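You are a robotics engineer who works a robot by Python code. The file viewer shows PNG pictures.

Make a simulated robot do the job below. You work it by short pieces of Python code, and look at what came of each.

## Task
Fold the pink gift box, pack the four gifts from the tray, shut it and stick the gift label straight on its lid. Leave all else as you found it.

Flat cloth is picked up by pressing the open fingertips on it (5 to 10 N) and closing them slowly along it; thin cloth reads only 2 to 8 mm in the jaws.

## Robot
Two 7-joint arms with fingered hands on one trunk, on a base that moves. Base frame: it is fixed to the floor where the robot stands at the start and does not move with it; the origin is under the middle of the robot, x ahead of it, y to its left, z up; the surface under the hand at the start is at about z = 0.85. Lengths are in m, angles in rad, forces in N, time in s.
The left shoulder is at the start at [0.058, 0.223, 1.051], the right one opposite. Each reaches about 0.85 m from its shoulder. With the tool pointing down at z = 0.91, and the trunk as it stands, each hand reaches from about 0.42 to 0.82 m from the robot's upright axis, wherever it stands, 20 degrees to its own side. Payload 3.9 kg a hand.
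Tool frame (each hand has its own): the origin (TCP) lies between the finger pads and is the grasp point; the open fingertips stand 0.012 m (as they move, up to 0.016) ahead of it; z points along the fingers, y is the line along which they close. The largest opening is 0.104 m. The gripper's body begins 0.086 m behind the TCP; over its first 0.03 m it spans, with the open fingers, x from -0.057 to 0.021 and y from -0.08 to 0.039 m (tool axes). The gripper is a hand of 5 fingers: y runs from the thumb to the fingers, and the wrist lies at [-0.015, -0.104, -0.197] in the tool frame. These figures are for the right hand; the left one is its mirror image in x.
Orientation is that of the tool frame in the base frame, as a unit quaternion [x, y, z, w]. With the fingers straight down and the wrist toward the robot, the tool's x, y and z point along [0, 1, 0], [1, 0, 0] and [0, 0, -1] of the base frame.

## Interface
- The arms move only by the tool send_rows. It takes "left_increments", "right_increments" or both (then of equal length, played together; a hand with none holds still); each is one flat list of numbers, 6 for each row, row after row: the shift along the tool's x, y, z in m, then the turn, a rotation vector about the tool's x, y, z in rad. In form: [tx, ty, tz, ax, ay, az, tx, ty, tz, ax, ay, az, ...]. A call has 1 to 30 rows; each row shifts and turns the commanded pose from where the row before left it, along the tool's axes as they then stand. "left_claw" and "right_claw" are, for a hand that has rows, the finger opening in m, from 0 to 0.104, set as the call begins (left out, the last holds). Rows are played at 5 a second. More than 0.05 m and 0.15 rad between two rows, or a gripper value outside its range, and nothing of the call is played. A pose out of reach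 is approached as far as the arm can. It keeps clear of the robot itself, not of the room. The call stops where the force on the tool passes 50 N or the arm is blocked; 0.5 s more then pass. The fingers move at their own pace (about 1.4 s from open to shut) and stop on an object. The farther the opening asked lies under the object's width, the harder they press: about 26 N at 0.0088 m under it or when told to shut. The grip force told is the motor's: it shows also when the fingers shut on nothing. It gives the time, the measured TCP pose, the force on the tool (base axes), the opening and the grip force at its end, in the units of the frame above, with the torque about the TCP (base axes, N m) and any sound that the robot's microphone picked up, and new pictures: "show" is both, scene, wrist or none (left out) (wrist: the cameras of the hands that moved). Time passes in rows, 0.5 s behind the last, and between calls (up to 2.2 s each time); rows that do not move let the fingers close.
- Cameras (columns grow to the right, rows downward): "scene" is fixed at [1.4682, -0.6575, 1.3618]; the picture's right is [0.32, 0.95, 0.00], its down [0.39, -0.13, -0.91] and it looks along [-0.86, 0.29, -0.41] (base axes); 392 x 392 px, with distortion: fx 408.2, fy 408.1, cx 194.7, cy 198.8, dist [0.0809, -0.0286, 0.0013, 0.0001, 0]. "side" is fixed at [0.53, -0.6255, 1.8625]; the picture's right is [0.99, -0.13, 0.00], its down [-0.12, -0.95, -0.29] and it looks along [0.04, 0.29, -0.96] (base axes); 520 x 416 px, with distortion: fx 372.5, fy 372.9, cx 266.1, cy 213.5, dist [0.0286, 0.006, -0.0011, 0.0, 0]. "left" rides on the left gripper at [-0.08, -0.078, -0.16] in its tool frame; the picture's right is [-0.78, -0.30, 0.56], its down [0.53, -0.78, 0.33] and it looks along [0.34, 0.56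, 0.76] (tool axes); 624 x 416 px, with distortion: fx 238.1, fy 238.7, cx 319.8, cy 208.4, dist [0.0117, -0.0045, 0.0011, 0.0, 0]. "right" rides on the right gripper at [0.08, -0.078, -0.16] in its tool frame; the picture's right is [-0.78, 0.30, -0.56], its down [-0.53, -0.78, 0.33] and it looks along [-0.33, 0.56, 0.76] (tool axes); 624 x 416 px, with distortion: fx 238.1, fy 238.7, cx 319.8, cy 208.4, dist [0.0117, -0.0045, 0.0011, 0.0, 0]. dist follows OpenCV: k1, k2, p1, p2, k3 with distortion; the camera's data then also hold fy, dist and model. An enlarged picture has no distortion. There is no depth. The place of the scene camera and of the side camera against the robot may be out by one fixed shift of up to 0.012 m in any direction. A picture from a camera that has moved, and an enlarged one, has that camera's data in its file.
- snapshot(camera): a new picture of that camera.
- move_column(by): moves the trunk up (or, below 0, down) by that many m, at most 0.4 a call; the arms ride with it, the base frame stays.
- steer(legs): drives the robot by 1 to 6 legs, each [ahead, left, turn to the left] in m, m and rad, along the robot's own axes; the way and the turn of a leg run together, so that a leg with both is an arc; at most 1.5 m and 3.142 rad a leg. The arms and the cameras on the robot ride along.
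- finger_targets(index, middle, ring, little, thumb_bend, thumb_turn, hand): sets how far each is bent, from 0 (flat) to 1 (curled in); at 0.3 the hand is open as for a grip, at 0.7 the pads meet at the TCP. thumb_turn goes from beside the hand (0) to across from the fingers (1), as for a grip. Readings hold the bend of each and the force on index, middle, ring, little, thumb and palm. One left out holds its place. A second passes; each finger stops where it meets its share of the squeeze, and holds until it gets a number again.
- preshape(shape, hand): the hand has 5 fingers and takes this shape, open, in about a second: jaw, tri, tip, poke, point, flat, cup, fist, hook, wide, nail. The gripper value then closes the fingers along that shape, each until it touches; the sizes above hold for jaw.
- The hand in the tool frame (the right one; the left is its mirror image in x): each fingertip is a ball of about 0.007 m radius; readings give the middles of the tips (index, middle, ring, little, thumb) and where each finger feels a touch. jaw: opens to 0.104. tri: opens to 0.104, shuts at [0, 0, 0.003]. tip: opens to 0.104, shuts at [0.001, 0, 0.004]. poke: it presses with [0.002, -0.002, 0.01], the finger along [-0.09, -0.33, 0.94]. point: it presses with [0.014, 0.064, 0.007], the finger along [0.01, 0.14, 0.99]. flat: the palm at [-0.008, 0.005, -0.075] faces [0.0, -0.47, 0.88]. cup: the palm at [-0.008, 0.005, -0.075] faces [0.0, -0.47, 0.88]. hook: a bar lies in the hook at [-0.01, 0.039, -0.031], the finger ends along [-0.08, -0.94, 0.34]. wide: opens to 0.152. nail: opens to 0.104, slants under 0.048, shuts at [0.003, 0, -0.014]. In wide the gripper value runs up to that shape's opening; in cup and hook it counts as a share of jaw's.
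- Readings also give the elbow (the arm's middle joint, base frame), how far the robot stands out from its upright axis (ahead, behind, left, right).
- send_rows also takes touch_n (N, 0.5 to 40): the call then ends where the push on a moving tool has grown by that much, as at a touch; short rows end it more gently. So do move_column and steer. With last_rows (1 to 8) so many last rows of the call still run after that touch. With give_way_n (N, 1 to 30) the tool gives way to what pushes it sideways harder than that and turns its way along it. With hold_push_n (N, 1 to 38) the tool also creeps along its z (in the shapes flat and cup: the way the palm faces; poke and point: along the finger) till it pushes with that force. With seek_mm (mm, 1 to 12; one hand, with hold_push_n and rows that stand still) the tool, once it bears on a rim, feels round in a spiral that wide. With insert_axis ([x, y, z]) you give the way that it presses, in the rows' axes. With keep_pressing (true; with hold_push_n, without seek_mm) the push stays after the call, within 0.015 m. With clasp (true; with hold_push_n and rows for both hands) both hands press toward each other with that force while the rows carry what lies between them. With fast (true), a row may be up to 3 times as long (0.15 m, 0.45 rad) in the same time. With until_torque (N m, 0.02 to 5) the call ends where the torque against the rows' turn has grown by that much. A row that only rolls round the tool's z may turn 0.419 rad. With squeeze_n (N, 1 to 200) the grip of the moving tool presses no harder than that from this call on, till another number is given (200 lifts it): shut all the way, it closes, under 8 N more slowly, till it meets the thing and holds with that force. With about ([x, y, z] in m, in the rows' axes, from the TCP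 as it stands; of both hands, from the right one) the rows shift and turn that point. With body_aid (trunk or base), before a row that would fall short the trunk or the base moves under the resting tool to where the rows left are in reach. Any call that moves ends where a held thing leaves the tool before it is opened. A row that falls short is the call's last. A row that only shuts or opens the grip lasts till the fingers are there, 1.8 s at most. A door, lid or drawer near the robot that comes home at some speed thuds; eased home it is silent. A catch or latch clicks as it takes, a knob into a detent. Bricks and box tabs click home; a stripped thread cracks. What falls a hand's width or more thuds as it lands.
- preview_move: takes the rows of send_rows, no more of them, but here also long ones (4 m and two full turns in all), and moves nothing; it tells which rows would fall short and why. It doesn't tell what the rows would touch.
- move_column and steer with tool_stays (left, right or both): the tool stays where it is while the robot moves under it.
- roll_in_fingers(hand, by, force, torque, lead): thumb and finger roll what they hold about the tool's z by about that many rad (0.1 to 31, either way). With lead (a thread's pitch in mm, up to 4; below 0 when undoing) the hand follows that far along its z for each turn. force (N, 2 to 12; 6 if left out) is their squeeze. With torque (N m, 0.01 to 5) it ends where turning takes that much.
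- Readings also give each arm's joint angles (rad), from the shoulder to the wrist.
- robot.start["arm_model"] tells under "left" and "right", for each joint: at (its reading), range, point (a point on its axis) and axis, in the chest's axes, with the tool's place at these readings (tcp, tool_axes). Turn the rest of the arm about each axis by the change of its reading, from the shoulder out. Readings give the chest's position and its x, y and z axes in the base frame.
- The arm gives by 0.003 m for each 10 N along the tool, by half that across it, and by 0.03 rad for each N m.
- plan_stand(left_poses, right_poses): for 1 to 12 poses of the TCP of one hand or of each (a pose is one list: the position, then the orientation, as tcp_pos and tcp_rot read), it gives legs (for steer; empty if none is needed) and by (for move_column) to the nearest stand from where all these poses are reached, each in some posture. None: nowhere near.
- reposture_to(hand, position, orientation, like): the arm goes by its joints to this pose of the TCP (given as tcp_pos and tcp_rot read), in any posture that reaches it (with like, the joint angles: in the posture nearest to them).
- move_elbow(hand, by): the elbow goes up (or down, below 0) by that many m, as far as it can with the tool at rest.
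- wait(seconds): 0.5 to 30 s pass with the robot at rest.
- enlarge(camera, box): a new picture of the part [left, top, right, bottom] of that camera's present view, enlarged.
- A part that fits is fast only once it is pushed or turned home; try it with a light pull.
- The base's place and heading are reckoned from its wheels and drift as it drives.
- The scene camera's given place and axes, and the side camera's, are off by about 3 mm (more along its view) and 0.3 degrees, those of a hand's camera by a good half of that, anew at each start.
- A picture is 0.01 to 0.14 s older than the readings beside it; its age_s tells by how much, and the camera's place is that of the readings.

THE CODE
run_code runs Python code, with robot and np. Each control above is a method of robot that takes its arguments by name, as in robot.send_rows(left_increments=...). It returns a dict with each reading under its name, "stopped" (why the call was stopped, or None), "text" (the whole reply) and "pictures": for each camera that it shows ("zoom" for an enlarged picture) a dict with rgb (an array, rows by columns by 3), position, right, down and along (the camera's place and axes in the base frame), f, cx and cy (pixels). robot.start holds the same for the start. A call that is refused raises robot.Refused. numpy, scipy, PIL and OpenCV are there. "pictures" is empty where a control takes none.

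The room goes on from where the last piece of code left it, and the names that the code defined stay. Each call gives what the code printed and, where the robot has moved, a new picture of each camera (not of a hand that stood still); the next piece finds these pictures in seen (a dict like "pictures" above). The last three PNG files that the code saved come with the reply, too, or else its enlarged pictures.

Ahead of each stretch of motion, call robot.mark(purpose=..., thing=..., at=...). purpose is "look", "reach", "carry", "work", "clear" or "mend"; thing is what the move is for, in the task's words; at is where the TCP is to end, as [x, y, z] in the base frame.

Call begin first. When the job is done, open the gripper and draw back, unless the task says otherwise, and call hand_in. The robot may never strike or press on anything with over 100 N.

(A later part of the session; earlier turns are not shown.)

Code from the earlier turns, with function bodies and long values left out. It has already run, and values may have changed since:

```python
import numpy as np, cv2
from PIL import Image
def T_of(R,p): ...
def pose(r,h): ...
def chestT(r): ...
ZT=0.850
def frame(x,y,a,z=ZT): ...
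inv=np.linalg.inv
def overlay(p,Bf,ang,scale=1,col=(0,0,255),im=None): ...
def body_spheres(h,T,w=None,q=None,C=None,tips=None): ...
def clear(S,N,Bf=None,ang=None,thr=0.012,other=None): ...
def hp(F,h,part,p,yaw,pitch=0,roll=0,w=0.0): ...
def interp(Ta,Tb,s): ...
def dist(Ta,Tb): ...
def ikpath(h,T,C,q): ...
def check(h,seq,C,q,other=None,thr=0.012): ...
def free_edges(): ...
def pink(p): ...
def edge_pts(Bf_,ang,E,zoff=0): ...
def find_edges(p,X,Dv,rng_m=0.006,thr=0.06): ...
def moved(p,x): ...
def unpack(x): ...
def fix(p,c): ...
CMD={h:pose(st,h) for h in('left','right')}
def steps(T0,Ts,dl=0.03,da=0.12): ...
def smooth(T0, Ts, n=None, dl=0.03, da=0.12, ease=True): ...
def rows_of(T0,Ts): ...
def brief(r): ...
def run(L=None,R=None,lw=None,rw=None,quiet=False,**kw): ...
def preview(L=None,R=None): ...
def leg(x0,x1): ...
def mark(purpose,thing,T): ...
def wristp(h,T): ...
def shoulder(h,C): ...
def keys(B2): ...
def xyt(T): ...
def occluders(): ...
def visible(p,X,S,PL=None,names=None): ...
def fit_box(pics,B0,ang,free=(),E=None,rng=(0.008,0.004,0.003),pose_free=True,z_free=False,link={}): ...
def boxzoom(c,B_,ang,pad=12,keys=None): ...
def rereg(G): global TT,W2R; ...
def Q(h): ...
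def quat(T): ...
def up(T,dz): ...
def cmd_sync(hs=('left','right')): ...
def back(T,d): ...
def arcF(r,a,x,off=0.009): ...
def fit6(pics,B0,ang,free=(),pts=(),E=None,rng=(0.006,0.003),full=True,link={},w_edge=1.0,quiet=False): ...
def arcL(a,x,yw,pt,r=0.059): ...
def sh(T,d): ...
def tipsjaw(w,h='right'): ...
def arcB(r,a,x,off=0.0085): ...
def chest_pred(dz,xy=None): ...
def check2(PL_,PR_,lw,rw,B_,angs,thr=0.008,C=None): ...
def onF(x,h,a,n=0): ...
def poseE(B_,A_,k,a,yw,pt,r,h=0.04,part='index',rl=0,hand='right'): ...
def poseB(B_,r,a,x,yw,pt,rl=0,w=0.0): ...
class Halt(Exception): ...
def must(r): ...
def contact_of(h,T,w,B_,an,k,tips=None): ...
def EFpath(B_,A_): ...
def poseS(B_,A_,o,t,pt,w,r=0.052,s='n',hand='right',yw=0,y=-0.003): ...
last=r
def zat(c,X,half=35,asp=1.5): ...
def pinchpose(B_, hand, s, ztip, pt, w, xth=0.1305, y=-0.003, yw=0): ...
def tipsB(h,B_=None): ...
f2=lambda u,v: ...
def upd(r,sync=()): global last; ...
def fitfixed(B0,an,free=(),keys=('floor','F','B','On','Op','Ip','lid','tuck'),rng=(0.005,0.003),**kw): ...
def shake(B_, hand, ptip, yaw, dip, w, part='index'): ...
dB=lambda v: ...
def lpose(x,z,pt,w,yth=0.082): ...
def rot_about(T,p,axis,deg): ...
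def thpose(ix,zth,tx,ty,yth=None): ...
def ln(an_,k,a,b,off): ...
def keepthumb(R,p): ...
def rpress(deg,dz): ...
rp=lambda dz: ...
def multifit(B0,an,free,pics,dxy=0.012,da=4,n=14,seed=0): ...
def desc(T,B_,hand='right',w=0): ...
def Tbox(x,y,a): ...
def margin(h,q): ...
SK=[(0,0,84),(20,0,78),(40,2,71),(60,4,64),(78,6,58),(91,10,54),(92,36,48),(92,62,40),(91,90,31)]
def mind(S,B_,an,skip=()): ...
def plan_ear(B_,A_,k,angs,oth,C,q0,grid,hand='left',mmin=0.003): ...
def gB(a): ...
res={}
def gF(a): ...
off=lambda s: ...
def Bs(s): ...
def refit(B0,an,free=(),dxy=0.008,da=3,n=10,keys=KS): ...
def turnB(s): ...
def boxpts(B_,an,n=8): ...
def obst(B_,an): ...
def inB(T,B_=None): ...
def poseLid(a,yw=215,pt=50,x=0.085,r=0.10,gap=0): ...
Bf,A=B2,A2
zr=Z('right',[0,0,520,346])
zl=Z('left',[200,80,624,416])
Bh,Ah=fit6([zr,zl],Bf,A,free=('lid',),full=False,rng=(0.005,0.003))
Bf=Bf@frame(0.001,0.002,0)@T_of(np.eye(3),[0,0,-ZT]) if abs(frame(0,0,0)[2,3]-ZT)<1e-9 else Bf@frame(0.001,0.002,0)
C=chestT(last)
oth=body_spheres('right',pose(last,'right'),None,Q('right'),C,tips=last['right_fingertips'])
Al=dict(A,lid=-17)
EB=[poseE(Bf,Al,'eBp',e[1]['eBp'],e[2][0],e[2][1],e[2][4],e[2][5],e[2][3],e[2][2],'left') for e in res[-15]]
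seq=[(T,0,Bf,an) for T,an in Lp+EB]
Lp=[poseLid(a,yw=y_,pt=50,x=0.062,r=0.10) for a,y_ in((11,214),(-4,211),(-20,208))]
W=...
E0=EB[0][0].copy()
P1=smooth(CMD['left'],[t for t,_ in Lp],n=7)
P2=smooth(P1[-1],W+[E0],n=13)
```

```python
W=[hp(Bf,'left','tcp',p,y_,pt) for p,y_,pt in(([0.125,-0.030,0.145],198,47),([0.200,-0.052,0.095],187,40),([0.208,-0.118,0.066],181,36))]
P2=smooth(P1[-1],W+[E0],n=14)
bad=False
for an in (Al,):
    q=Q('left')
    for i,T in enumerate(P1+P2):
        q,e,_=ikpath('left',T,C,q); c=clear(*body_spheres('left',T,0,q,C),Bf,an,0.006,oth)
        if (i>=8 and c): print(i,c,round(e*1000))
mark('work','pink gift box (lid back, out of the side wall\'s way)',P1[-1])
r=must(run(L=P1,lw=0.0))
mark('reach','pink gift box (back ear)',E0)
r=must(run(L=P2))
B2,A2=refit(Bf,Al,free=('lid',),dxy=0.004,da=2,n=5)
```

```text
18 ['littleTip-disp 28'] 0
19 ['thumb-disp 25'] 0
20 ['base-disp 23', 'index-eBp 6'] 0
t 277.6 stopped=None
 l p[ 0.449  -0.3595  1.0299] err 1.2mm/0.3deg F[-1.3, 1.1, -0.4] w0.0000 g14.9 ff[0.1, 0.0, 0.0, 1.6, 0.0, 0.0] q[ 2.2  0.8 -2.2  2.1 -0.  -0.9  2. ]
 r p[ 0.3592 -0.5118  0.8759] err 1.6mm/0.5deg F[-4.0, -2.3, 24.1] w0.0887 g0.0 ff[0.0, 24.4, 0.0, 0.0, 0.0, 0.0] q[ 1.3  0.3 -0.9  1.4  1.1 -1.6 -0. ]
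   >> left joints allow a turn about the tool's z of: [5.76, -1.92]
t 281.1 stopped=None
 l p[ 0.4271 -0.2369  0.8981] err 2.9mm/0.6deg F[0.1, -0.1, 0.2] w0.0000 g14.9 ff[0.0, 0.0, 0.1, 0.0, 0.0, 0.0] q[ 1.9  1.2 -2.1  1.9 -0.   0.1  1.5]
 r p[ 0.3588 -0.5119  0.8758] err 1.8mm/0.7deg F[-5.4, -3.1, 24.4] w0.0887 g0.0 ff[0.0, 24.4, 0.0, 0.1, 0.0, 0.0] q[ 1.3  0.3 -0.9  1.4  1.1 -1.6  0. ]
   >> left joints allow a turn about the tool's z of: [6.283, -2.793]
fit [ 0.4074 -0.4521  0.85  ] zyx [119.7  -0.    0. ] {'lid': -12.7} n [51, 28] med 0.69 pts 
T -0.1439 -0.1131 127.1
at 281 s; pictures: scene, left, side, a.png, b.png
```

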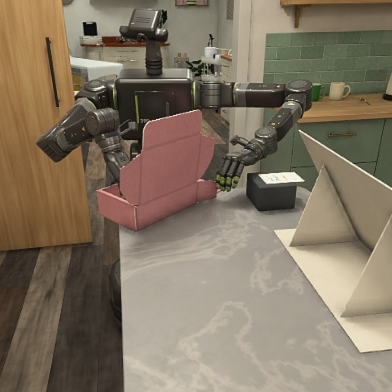

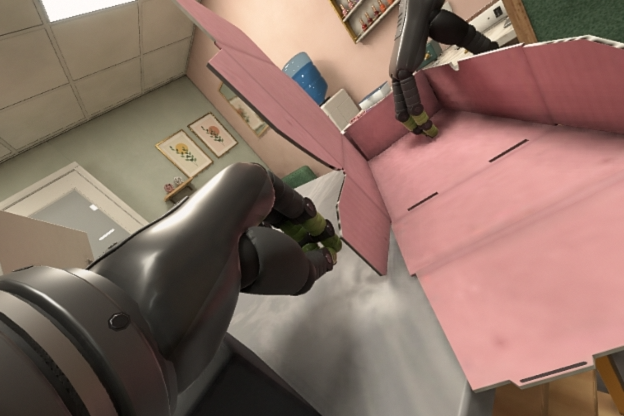

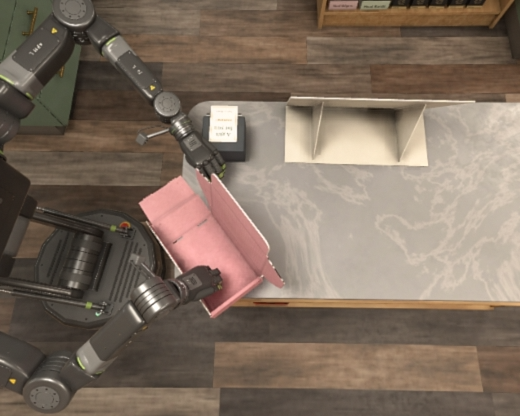

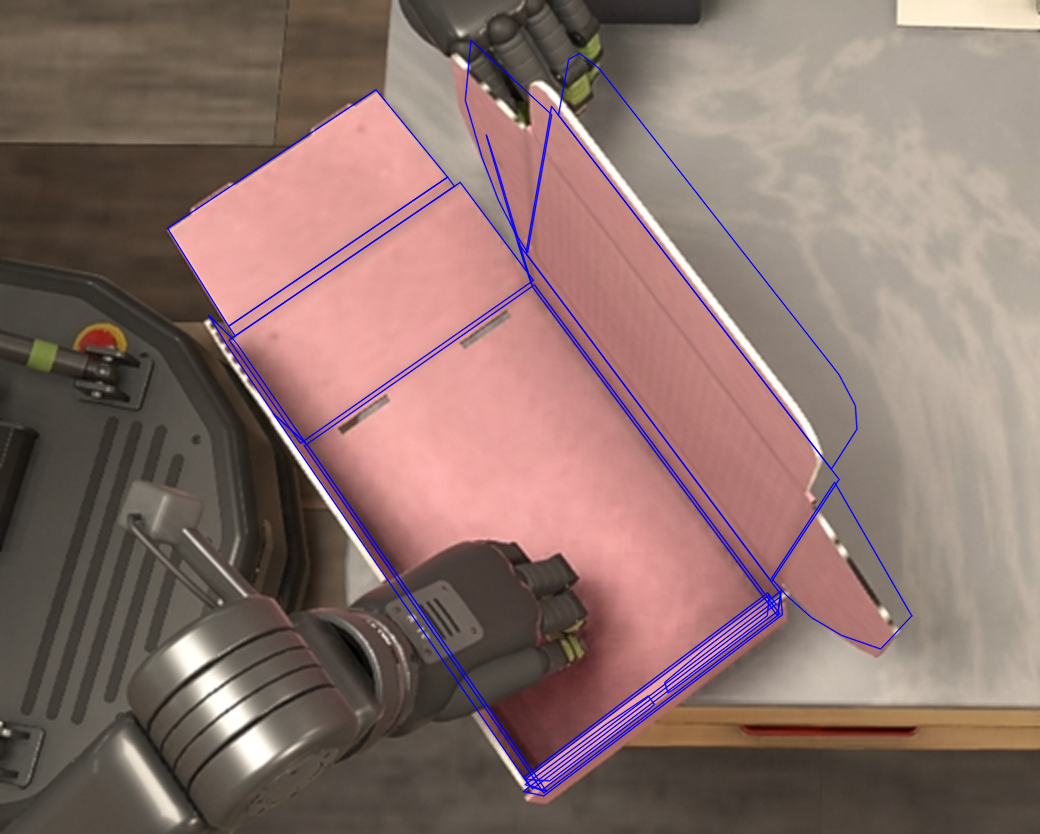

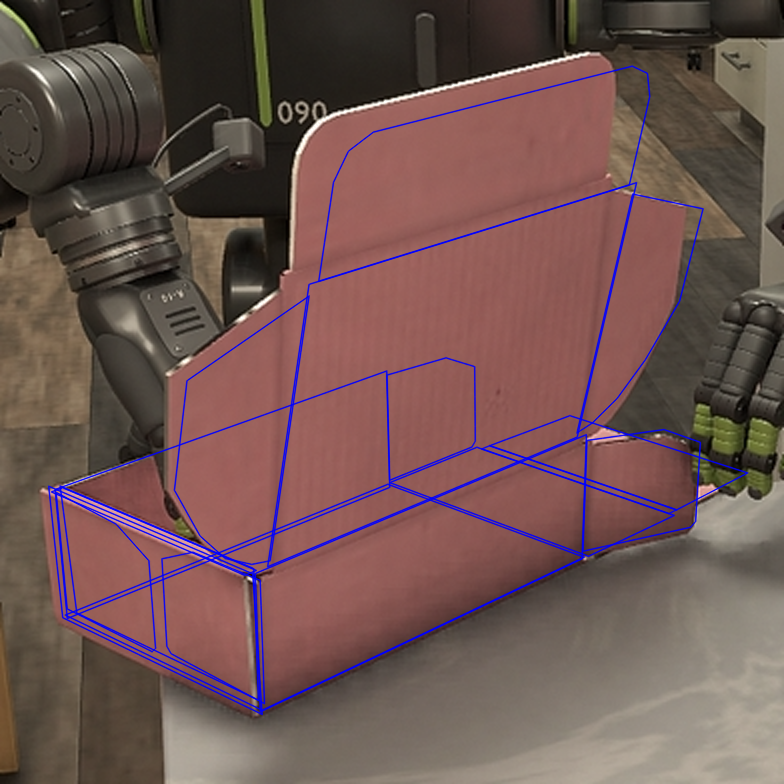

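```python
B2,A2=refit(Bf,dict(A,lid=-6),free=('lid',),dxy=0.003,da=1,n=3)
A['lid']=A2['lid']
C=chestT(last); oth=body_spheres('right',pose(last,'right'),None,Q('right'),C,tips=last['right_fingertips'])
EB=[poseE(Bf,A,'eBp',e[1]['eBp'],e[2][0],e[2][1],e[2][4],e[2][5],e[2][3],e[2][2],'left') for e in res[-15]]
Ae=dict(A,eBp=73)
EF=[poseE(Bf,Ae,'eFp',e[1]['eFp'],e[2][0],e[2][1],e[2][4],e[2][5],e[2][3],e[2][2],'left') for e in res['F',-15]]
for T,an in EB+EF: print(inB(T))
q,_=check('left',[(T,0,Bf,an) for T,an in EB+EF],C,Q('left'),oth,0.012)
```

```text
fit [ 0.4084 -0.4526  0.85  ] zyx [120.  -0.   0.] {'lid': -6.5} n [86, 60] med 1.33 pts 
T -0.1428 -0.1135 127.4
([0.1747, -0.1165, 0.0462], 'yaw 180', 'pitch 35')
([0.1826, -0.086, 0.0444], 'yaw 180', 'pitch 35')
([0.1668, -0.0593, 0.0449], 'yaw 178', 'pitch 42')
([0.1432, -0.0382, 0.0446], 'yaw 178', 'pitch 54')
([0.115, -0.0151, 0.0464], 'yaw 178', 'pitch 54')
([0.0872, -0.0076, 0.0425], 'yaw 178', 'pitch 54')
([0.1776, 0.1215, 0.0374], 'yaw 165', 'pitch 40')
([0.1792, 0.0902, 0.0369], 'yaw 165', 'pitch 40')
([0.1648, 0.0503, 0.0448], 'yaw 165', 'pitch 40')
([0.1341, 0.0494, 0.0362], 'yaw 165', 'pitch 40')
([0.1047, 0.0182, 0.0479], 'yaw 165', 'pitch 40')
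([0.0849, 0.0289, 0.0481], 'yaw 165', 'pitch 40')
l ok [ 1.9  1.2 -2.1  1.9 -0.   0.1  1.6] elz 1.09 ['base-disp 24', 'index-eBp 0']
l ok [ 1.9  1.2 -2.1  2.  -0.  -0.   1.5] elz 1.09 ['index-eBp -0']
l ok [ 1.3  1.3 -1.5  2.  -0.2 -0.   1.5] elz 1.03 ['indexTip-eBp -0']
l ok [ 0.6  1.1 -0.8  2.  -0.4  0.   1.4] elz 0.93 ['indexTip-eBp 0']
l ok [ 0.8  1.  -0.9  2.  -0.4 -0.1  1.4] elz 0.93 ['ringTip-eBp -0']
l ok [ 0.9  0.9 -1.   2.  -0.3 -0.1  1.4] elz 0.92 ['littleTip-eBp 0']
l ok [ 1.3  1.1 -1.6  2.5 -0.1 -0.5  1. ] elz 1.00 ['littleTip-eFp 0']
l ok [ 1.3  1.2 -1.6  2.4 -0.  -0.3  1. ] elz 1.01 ['littleTip-eFp 0']
l ok [ 1.4  1.2 -1.6  2.3  0.1 -0.2  1. ] elz 1.03 ['ringTip-eFp -0']
l ok [ 1.4  1.1 -1.6  2.2  0.1 -0.2  0.9] elz 1.02 ['ringTip-eFp 0']
l ok [ 1.5  1.  -1.7  2.1  0.2 -0.1  0.9] elz 1.04 ['indexTip-eFp -0']
l ok [ 1.5  0.9 -1.6  2.   0.2 -0.2  0.9] elz 1.03 ['index-eFp 0']
at 281 s; pictures: a.png, b.png
```

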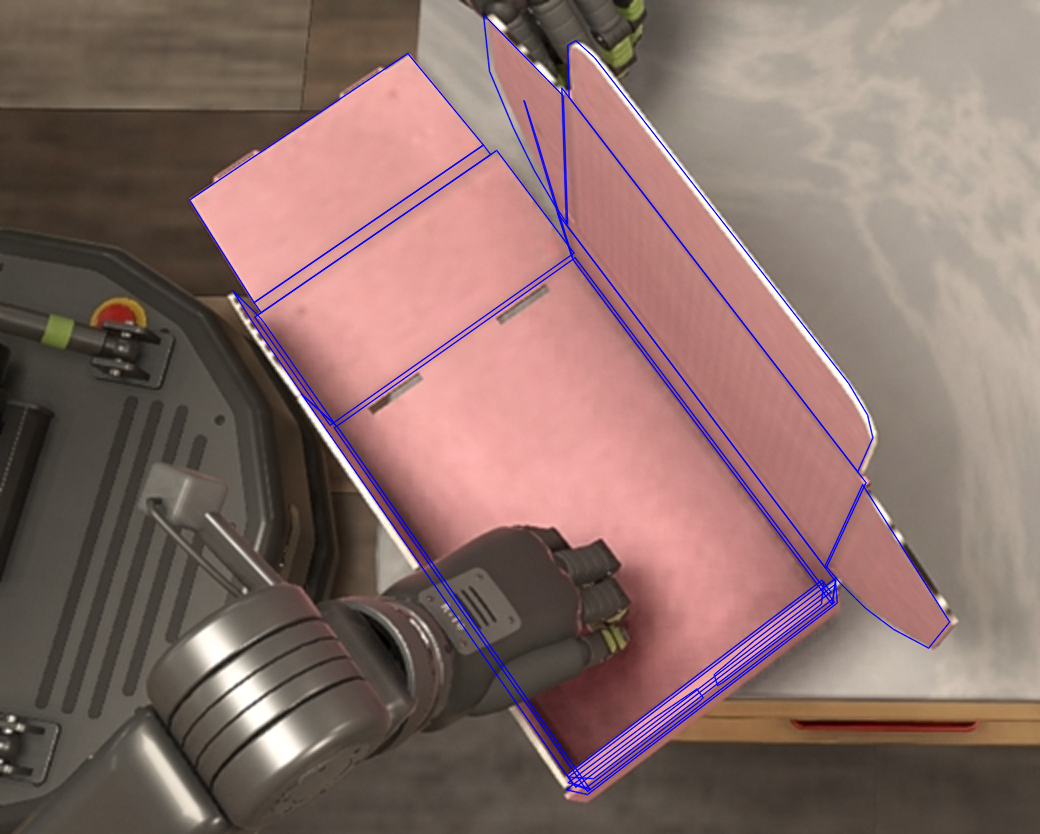

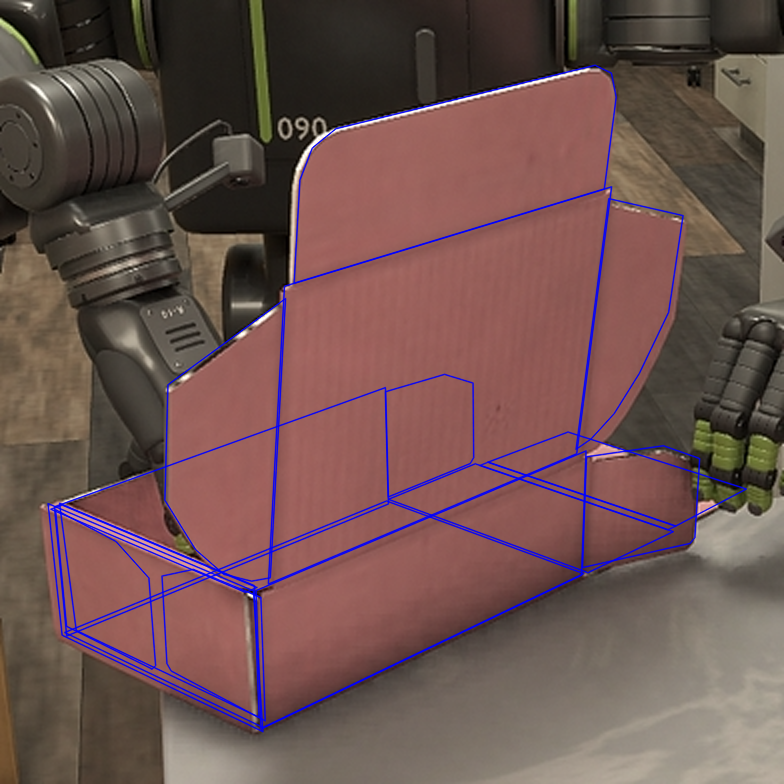

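```python
P3=smooth(CMD['left'],[t for t,_ in EB[1:]],n=14)
mark('work','pink gift box (fold the back ear in)',P3[-1])
r=must(run(L=P3+[P3[-1]]*2))
print(np.round(tipsB('left'),4))
p=boxzoom('side',Bf,A,keys=('floor','Op','Ip'),pad=5); Image.fromarray(overlay(p,Bf,EB[-1][1],2)).save('a.png')
```

```text
t 285.1 stopped=None
 l p[ 0.3699 -0.3743  0.893 ] err 1.2mm/0.6deg F[-1.8, 0.0, -0.4] w0.0000 g15.2 ff[0.0, 0.1, 0.1, 1.2, 0.0, 0.0] q[ 0.8  0.9 -1.   2.  -0.2 -0.1  1.3]
 r p[ 0.3581 -0.5125  0.8757] err 2.3mm/0.6deg F[-4.3, -1.9, 23.8] w0.0890 g0.1 ff[0.1, 24.7, 0.0, 0.0, 0.0, 0.0] q[ 1.3  0.3 -0.9  1.4  1.1 -1.6  0. ]
   >> left joints allow a turn about the tool's z of: [4.712, -2.269]
[[ 0.0805 -0.0016  0.0453]
 [ 0.0818 -0.0182  0.0438]
 [ 0.0831 -0.0363  0.0462]
 [ 0.0922 -0.0506  0.055 ]
 [ 0.0853 -0.0084  0.0406]]
at 285 s; pictures: scene, left, side, a.png
```

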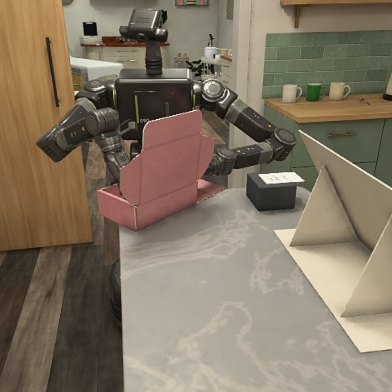

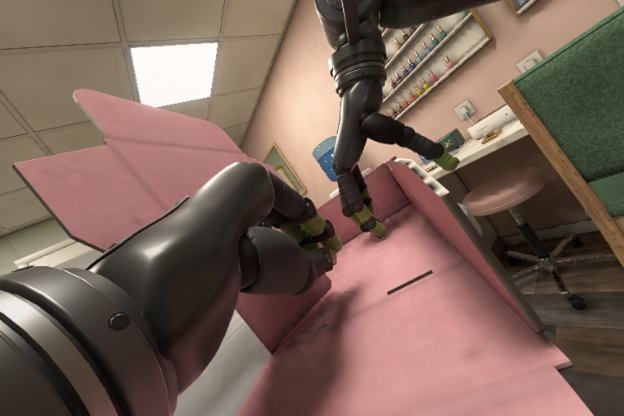

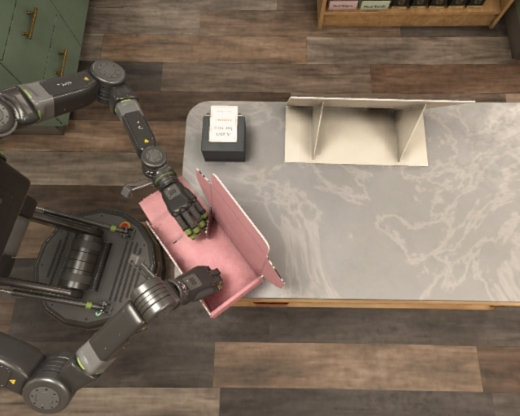

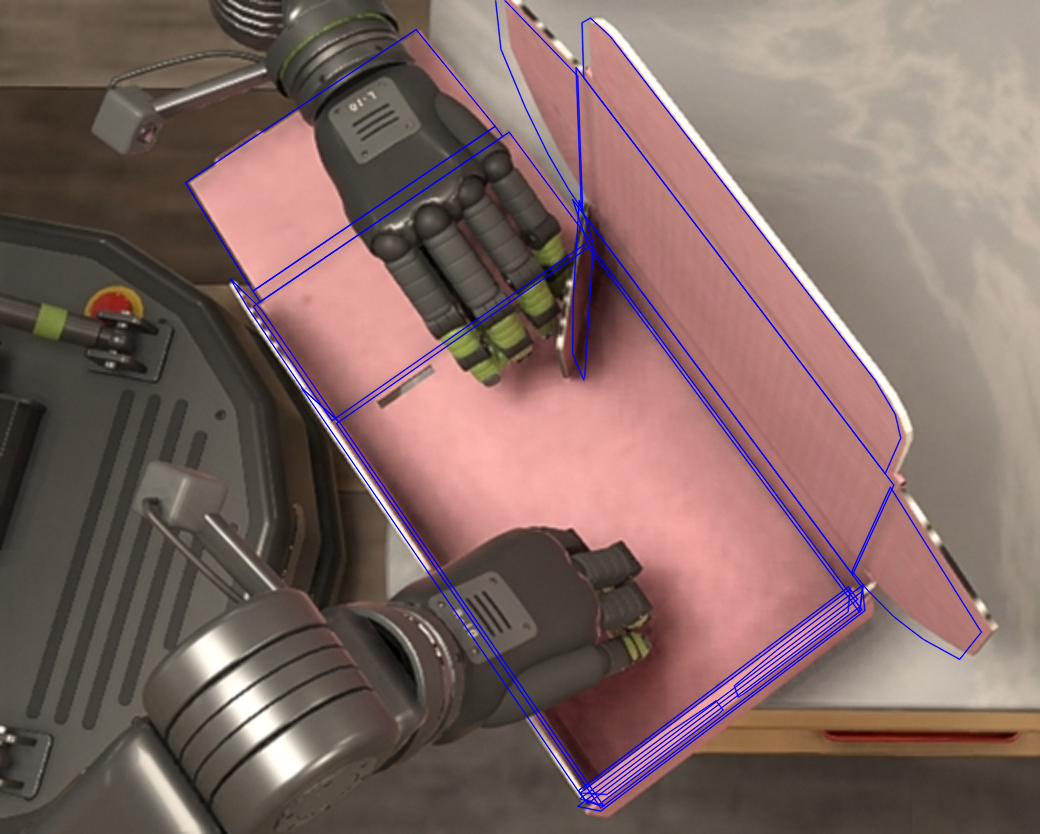

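```python
T0=CMD['left']; Tx=T0.copy(); Tx[:3,3]+=dB([-0.008,0,0])
F0=EF[0][0].copy(); F0[:3,3]+=dB([0.002,0.009,0.001])
def tB(p,yw,pt,rl=0): return hp(Bf,'left','tcp',p,yw,pt,rl)
W=[tB([0.135,0.002,0.046],177,52),tB([0.195,0.030,0.052],173,47,6),tB([0.218,0.085,0.050],168,42,12),tB([0.205,0.128,0.042],165,40,15)]
P4=[interp(T0,Tx,0.6),Tx,Tx]+smooth(Tx,W+[F0],n=14)
q=Q('left')
for i,T in enumerate(P4):
    q,e,_=ikpath('left',T,C,q); c=clear(*body_spheres('left',T,0,q,C),Bf,dict(A,eBp=73),0.008,oth)
    if c or e>0.002: print(i,c,round(e*1000))
r=preview(L=P4)
```

```text
0 ['thumb-eBp -12'] 0
1 ['thumb-eBp -9'] 0
2 ['thumb-eBp -9'] 0
3 ['thumb-eBp -7'] 0
4 ['little-eBp -5'] 0
5 ['littleTip-eBp -5'] 0
6 ['middleTip-eBp -4'] 0
12 [] 6
13 [] 14
14 [] 16
15 [] 12
16 [] 3
left hand would fall short: row 14, 15 (row 14: joint 4 at its end (1 is at the shoulder); short by 0.01 m and 0.017 rad; another posture of the arm reaches the last pose; with body_aid the robot looks for a place from which the rows are in reach)
at 285 s; pictures: scene, side
```

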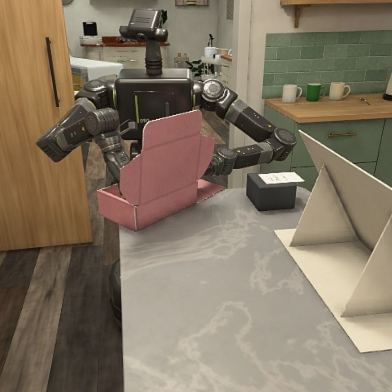

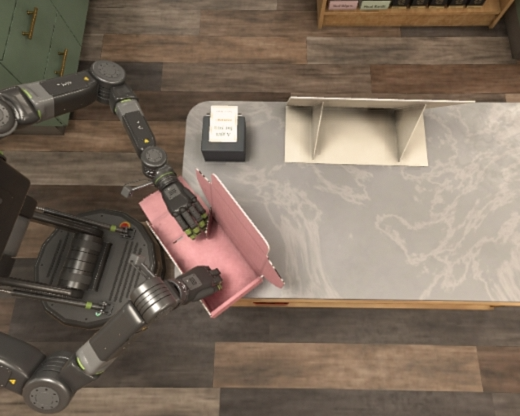

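```python
def trial(P,an,w=0,thr=0.006,i0=0,q=None,hand='left'):
    q=Q(hand) if q is None else q; out=[]; qm=0
    for i,T in enumerate(P):
        q,e,_=ikpath(hand,T,C,q); c=clear(*body_spheres(hand,T,w(i) if callable(w) else w,q,C),Bf,an(i) if callable(an) else an,thr,oth); qm=max(qm,q[3])
        if i>=i0 and (c or e>0.002): out.append((i,c,round(e*1000)))
    print('q4max %.2f'%qm,out); return q
for yw,pt in((158,40),(152,40),(158,48),(152,46)):
    EF0=poseE(Bf,Ae,'eFp',0,yw,pt,0.05,0.045,'ring',15,'left')[0]; print(yw,pt,contact_of('left',EF0,0,Bf,dict(Ae,eFp=0),'eFp'),inB(EF0))
    F0=EF0.copy(); F0[:3,3]+=dB([0.002,0.008,0.001]); f=(inv(Bf)@F0)[:3,3]
    W=[tB([0.135,0.002,0.046],175,52),tB([0.195,0.030,0.050],165,47,6),tB([0.212,0.080,0.046],yw,pt,12),tB([0.203,f[1]-0.002,0.042],yw,pt,15)]
    P4=[interp(T0,Tx,0.6),Tx,Tx]+smooth(Tx,W+[F0],n=14)
    trial(P4,dict(A,eBp=73),i0=7)
```

```text
158 40 ('littleTip', [0.168, 0.137]) ([0.1785, 0.1204, 0.0374], 'yaw 158', 'pitch 40')
q4max 2.48 [(13, ['ringTip-eFp 4'], 0)]
152 40 ('littleTip', [0.166, 0.137]) ([0.1809, 0.1191, 0.0374], 'yaw 152', 'pitch 40')
q4max 2.40 [(13, ['ringTip-eFp 1'], 0), (14, ['littleTip-eFp 4'], 0)]
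158 48 ('littleTip', [0.169, 0.136]) ([0.1782, 0.1212, 0.0371], 'yaw 158', 'pitch 48')
q4max 2.42 [(13, ['ringTip-eFp 5'], 0)]
152 46 ('littleTip', [0.167, 0.136]) ([0.1807, 0.1198, 0.0372], 'yaw 152', 'pitch 46')
q4max 2.36 [(13, ['ringTip-eFp 1'], 0), (14, ['littleTip-eFp 4'], 0)]
at 285 s; pictures: none, as the robot has not moved
```

```python
yw,pt=158,46
oris=[(158,46),(160,44),(163,42),(165,40),(165,40),(165,40)]
EF=[poseE(Bf,Ae,'eFp',e[1]['eFp'],o[0],o[1],e[2][4]-0.002,e[2][5],e[2][3],e[2][2],'left') for e,o in zip(res['F',-15],oris)]
EF[-1]=poseE(Bf,Ae,'eFp',146,165,40,0.050,0.045,'index',15,'left')
print([contact_of('left',T,0,Bf,an,'eFp') for T,an in EF])
F0=EF[0][0].copy(); F0[:3,3]+=dB([0.002,0.009,0.001]); f=(inv(Bf)@F0)[:3,3]
W=[tB([0.135,0.002,0.046],175,52),tB([0.197,0.030,0.050],165,48,6),tB([0.217,0.082,0.046],yw,pt,12),tB([0.206,f[1],0.042],yw,pt,15)]
P4=[interp(T0,Tx,0.6),Tx,Tx]+smooth(Tx,W+[F0],n=14)
q=trial(P4,dict(A,eBp=73),i0=7)
P5=smooth(F0,[t for t,_ in EF],n=14)
check('left',[(T,0,Bf,an) for T,an in EF],C,q,oth,0.012)
r=preview(L=P4+P5[:13])
if 'every row' in r['text']:
    mark('work','pink gift box (fold the ears in)',P5[-1])
    r=must(run(L=P4))
    p=boxzoom('side',Bf,A,keys=('floor','Op','Ip'),pad=5); Image.fromarray(overlay(p,Bf,Ae,2)).save('a.png')
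```

```text
[('littleTip', [0.168, 0.136]), ('littleTip', [0.174, 0.136]), ('ringTip', [0.178, 0.131]), ('ringTip', [0.166, 0.122]), ('indexTip', [0.166, 0.122]), ('index', [0.156, 0.147])]
q4max 2.45 []
l ok [ 1.1  1.1 -1.4  2.4 -0.3 -0.1  1.1] elz 0.99 ['littleTip-eFp -0']
l ok [ 1.2  1.2 -1.5  2.3 -0.2 -0.1  1.1] elz 1.01 ['littleTip-eFp 0']
l ok [ 1.4  1.2 -1.6  2.3 -0.1 -0.1  1.1] elz 1.03 ['ringTip-eFp -0']
l ok [ 1.4  1.1 -1.7  2.2 -0.  -0.2  1.1] elz 1.03 ['ringTip-eFp 0']
l ok [ 1.5  1.  -1.7  2.1  0.1 -0.1  1.1] elz 1.04 ['indexTip-eFp 0']
l ok [ 1.5  0.9 -1.7  2.   0.1 -0.2  1.1] elz 1.04 ['index-eFp 0']
every row is in reach
t 289.7 stopped=None
 l p[ 0.2059 -0.3609  0.889 ] err 2.6mm/0.4deg F[0.1, 0.1, -0.2] w0.0000 g15.4 ff[0.1, 0.0, 0.1, 0.0, 0.0, 0.1] q[ 1.1  1.2 -1.4  2.4 -0.3 -0.1  1.2]
 r p[ 0.3582 -0.5123  0.8753] err 2.1mm/0.7deg F[-4.7, -1.6, 23.1] w0.0886 g0.1 ff[0.0, 23.7, 0.0, 0.0, 0.0, 0.1] q[ 1.3  0.3 -0.9  1.4  1.1 -1.6 -0. ]
   >> left joints allow a turn about the tool's z of: [3.84, -0.524]
at 290 s; pictures: scene, left, side, a.png
```

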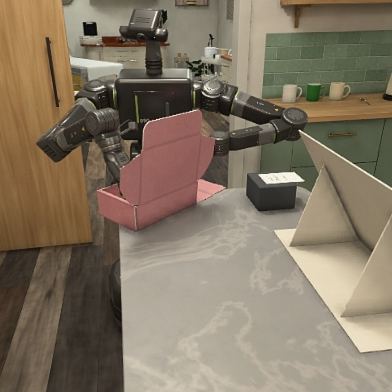

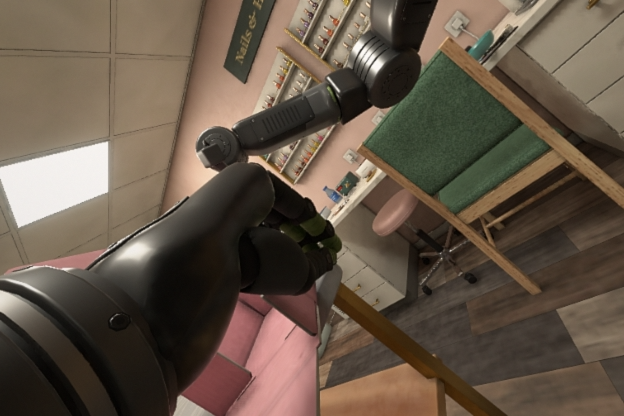

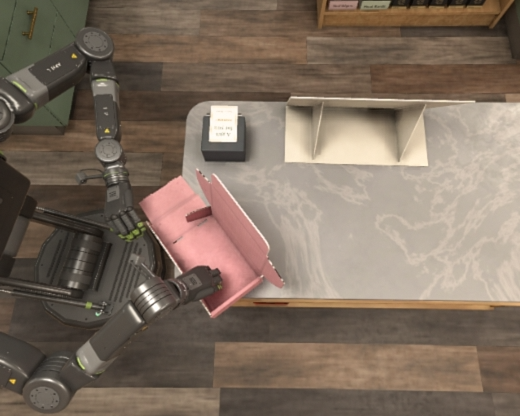

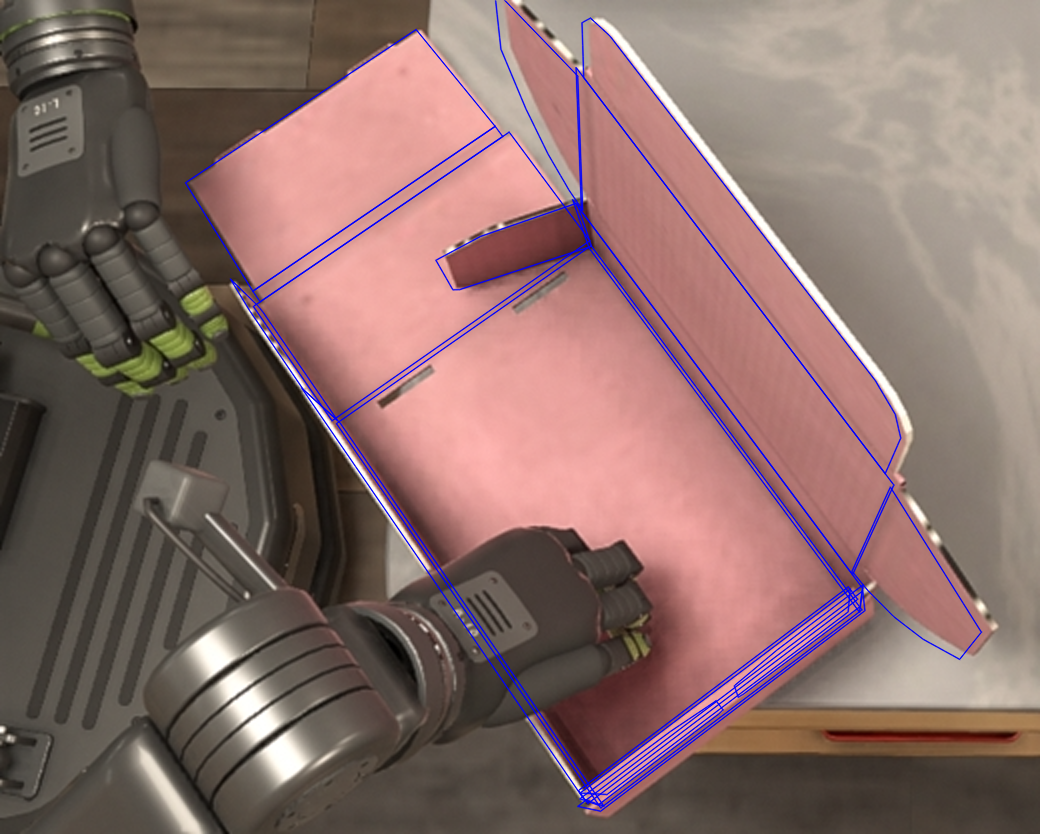

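```python
r=must(run(L=P5+[P5[-1]]*2))
print(np.round(tipsB('left'),4))
B2,A2=refit(Bf,dict(Ae,eFp=142),free=('F','B','lid'),dxy=0.002,da=1,n=3)
```

```text
t 293.4 stopped=None
 l p[ 0.3379 -0.3944  0.8984] err 2.3mm/0.4deg F[-0.2, 0.3, 0.5] w0.0000 g15.0 ff[0.9, 0.0, 0.0, 0.0, 0.0, 0.1] q[ 1.6  0.9 -1.7  2.  -0.1 -0.2  1.2]
 r p[ 0.3586 -0.5122  0.8752] err 1.7mm/0.6deg F[-4.0, -2.4, 23.5] w0.0883 g0.1 ff[0.0, 23.1, 0.0, 0.0, 0.1, 0.0] q[ 1.3  0.3 -0.9  1.4  1.1 -1.6 -0. ]
   >> left joints allow a turn about the tool's z of: [4.887, -2.618]
[[ 0.0801  0.0374  0.0475]
 [ 0.078   0.0211  0.0509]
 [ 0.075   0.0046  0.0583]
 [ 0.0774 -0.007   0.0712]
 [ 0.084   0.0288  0.0461]]
fit [ 0.4069 -0.4526  0.85  ] zyx [119.6   0.    0. ] {'F': 92.0, 'B': 84.0, 'lid': -1.6} n [88, 69] med 0.80 pts 
T -0.1443 -0.1137 127.0
at 293 s; pictures: scene, left, side, a.png, b.png
```

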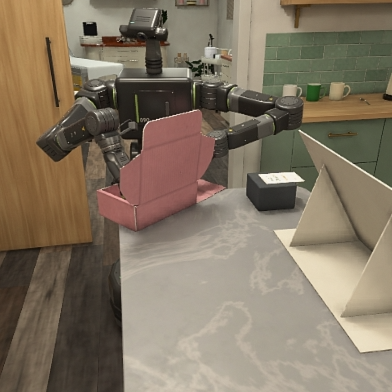

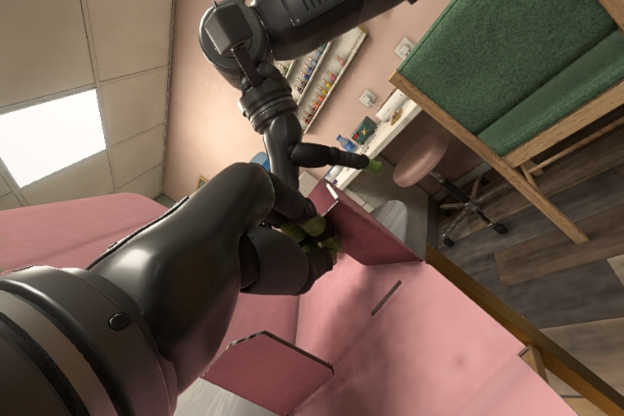

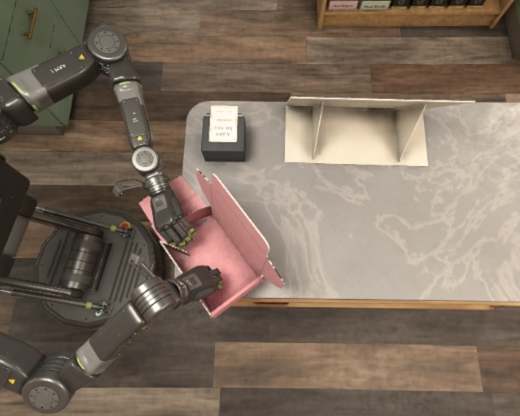

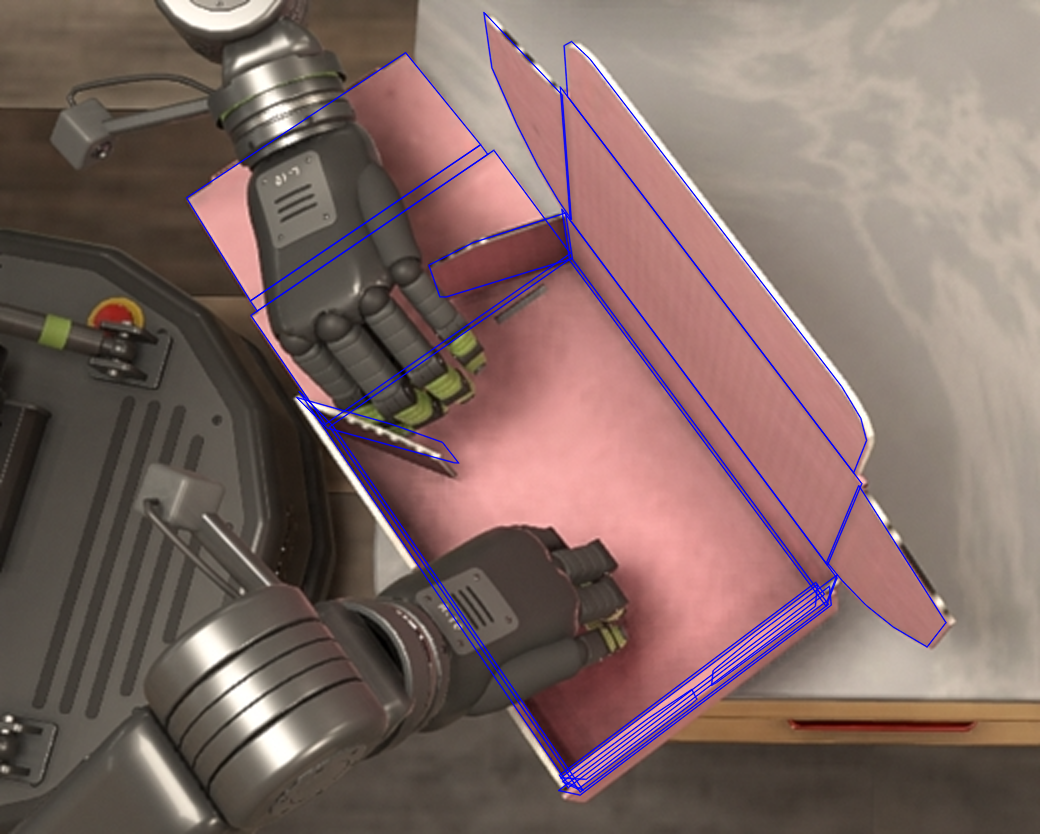

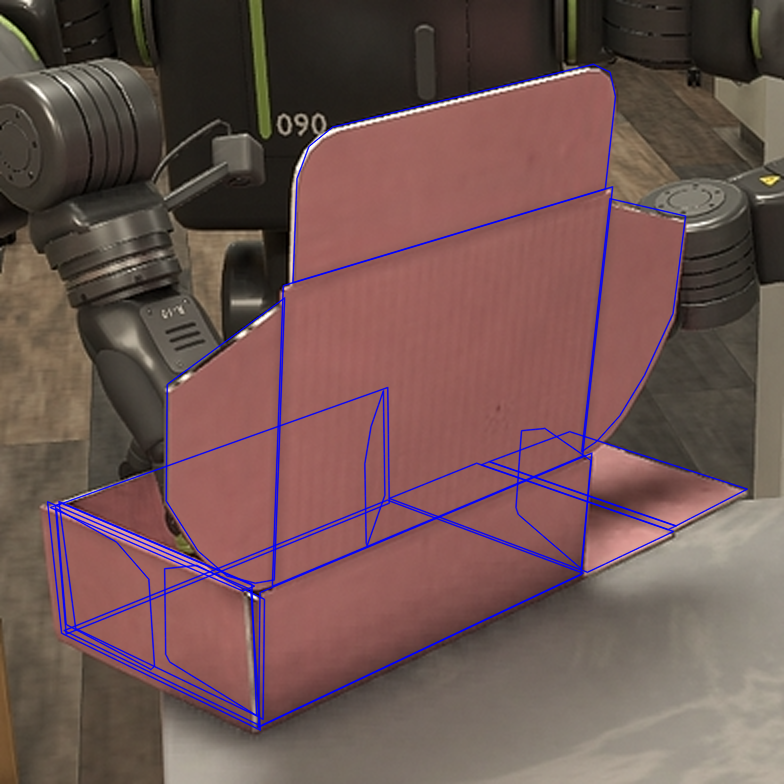

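```python
A.update(F=90,B=85,lid=-3,eBp=73,eFp=79)
C=chestT(last); oth=body_spheres('right',pose(last,'right'),None,Q('right'),C,tips=last['right_fingertips'])
ys=[0.022,0.018,0.012,0.007,0.005,0.005,0.005,0.005,0.005]
SP=[poseS(Bf,A,o,t,pt,0.066,s='p',hand='left',y=y_) for (o,t,pt),y_ in zip(SK,ys)]
for T,w,an in SP: print(inB(T),contact_of('left',T,w,Bf,an,'Ip'))
S0=SP[0][0]; s0=(inv(Bf)@S0)[:3,3]
W=[tB([0.15,0.026,0.062],168,46,10),tB([0.25,0.030,0.055],174,62,4),tB([s0[0]+0.062,s0[1],0.0],180,78),tB([s0[0]+0.040,s0[1],s0[2]-0.010],180,84),up(S0,-0.008)]
P6=smooth(CMD['left'],W,n=16)
q=trial(P6,A,w=lambda i:min(0.066,0.015*i),thr=0.008)
q,_=check('left',[(T,w,Bf,an) for T,w,an in SP],C,q,oth,0.012)
r=preview(L=P6+[T for T,_,_ in SP])
```

```text
([0.2602, 0.033, -0.0555], 'yaw 180', 'pitch 84') ('middle', [0.278, 0.023])
([0.2604, 0.029, -0.0029], 'yaw 180', 'pitch 78') ('ring', [0.269, 0.001])
([0.2424, 0.023, 0.0451], 'yaw 180', 'pitch 71') ('middleTip', [0.252, 0.012])
([0.2112, 0.018, 0.0803], 'yaw 180', 'pitch 64') ('middleTip', [0.252, 0.007])
([0.1743, 0.016, 0.0997], 'yaw 180', 'pitch 58') ('middleTip', [0.252, 0.005])
([0.1424, 0.016, 0.1051], 'yaw 180', 'pitch 54') ('middleTip', [0.252, 0.005])
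([0.1186, 0.016, 0.1013], 'yaw 180', 'pitch 48') ('middleTip', [0.252, 0.005])
([0.1029, 0.016, 0.0894], 'yaw 180', 'pitch 40') ('middleTip', [0.252, 0.005])
([0.0969, 0.016, 0.0711], 'yaw 180', 'pitch 31') ('middleTip', [0.252, 0.005])
q4max 2.29 [(0, ['thumb-eFp -10'], 0), (1, ['thumbTip-eFp -6'], 0), (2, ['indexTip-eFp -4'], 0), (7, ['thumbTip-Ip 6'], 0), (15, ['middle-Ip 7'], 0)]
l ok [-0.3  0.4 -0.   1.8 -0.3  0.9  0.8] elz 0.79 ['middle-Ip 0']
l ok [-0.3  0.5 -0.   2.  -0.3  0.7  0.9] elz 0.81 ['ring-Ip 0']
l ok [-0.2  0.7 -0.   2.2 -0.3  0.4  1. ] elz 0.84 ['middleTip-Ip 0']
l ok [-0.   1.  -0.2  2.3 -0.3  0.   1.2] elz 0.88 ['middleTip-Ip 0']
l ok [ 0.4  1.1 -0.6  2.3 -0.2 -0.2  1.3] elz 0.93 ['middleTip-Ip 0']
l ok [ 0.8  1.1 -0.9  2.3 -0.  -0.3  1.2] elz 0.96 ['middleTip-Ip 0']
l ok [ 1.1  1.1 -1.1  2.2  0.2 -0.4  1.1] elz 0.98 ['middleTip-Ip 0']
l ok [ 1.3  1.  -1.3  2.2  0.4 -0.5  1. ] elz 1.01 ['thumbTip-eFp 7', 'thumbTip-Op 7', 'middleTip-Ip 0']
l ok [ 1.5  0.9 -1.5  2.1  0.7 -0.6  0.9] elz 1.04 ['thumbTip-eFp 5', 'thumbTip-Op 3', 'middleTip-Ip 0']
every row is in reach
at 293 s; pictures: scene, side
```

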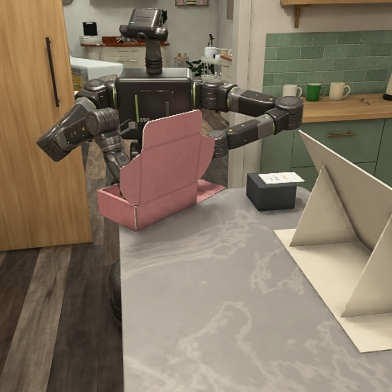

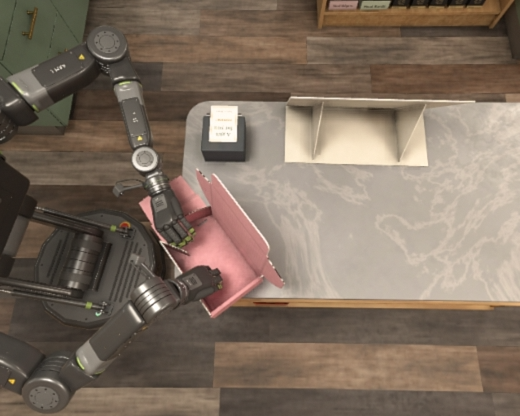

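```python
W=[tB([0.15,0.026,0.066],168,46,10),tB([0.255,0.030,0.066],174,62,4),tB([s0[0]+0.066,s0[1],0.004],180,78),tB([s0[0]+0.040,s0[1],s0[2]-0.010],180,84),up(S0,-0.006)]
P6=smooth(CMD['left'],W,n=16)
q=trial(P6,A,w=lambda i:min(0.066,0.015*i),thr=0.008)
mark('reach','pink gift box (side wall flap)',P6[-1])
r=must(run(L=P6,lw=0.066))
print(np.round(tipsB('left'),4))
B2,A2=refit(Bf,A,free=('F','B','lid'),dxy=0.002,da=1,n=3)
```

```text
q4max 2.32 [(0, ['thumb-eFp -10'], 0), (1, ['thumbTip-eFp -5'], 0), (2, ['indexTip-eFp 1'], 0), (15, ['middle-Ip 5'], 0)]
t 297.3 stopped=None
 l p[ 0.2501 -0.2429  0.7906] err 2.9mm/0.7deg F[0.7, 0.0, -0.2] w0.0660 g0.1 ff[0.1, 0.2, 0.1, 0.0, 0.1, 0.1] q[-0.2  0.4 -0.1  1.8 -0.3  1.   0.7]
 r p[ 0.3581 -0.5121  0.8756] err 2.3mm/0.6deg F[-3.1, -1.8, 23.3] w0.0891 g0.1 ff[0.0, 23.1, 0.1, 0.0, 0.0, 0.0] q[ 1.3  0.3 -0.9  1.4  1.1 -1.6 -0. ]
   >> left joints allow a turn about the tool's z of: [3.665, -2.269]
[[ 0.252   0.0372 -0.0204]
 [ 0.2523  0.0207 -0.02  ]
 [ 0.2546  0.003  -0.0188]
 [ 0.2673 -0.0113 -0.0167]
 [ 0.261   0.0321 -0.1007]]
fit [ 0.4069 -0.4522  0.85  ] zyx [119.6  -0.    0. ] {'F': 91.6, 'B': 84.0, 'lid': -1.6} n [101, 65] med 0.78 pts 
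T -0.1444 -0.1133 126.9
at 297 s; pictures: scene, left, side, a.png, b.png
```

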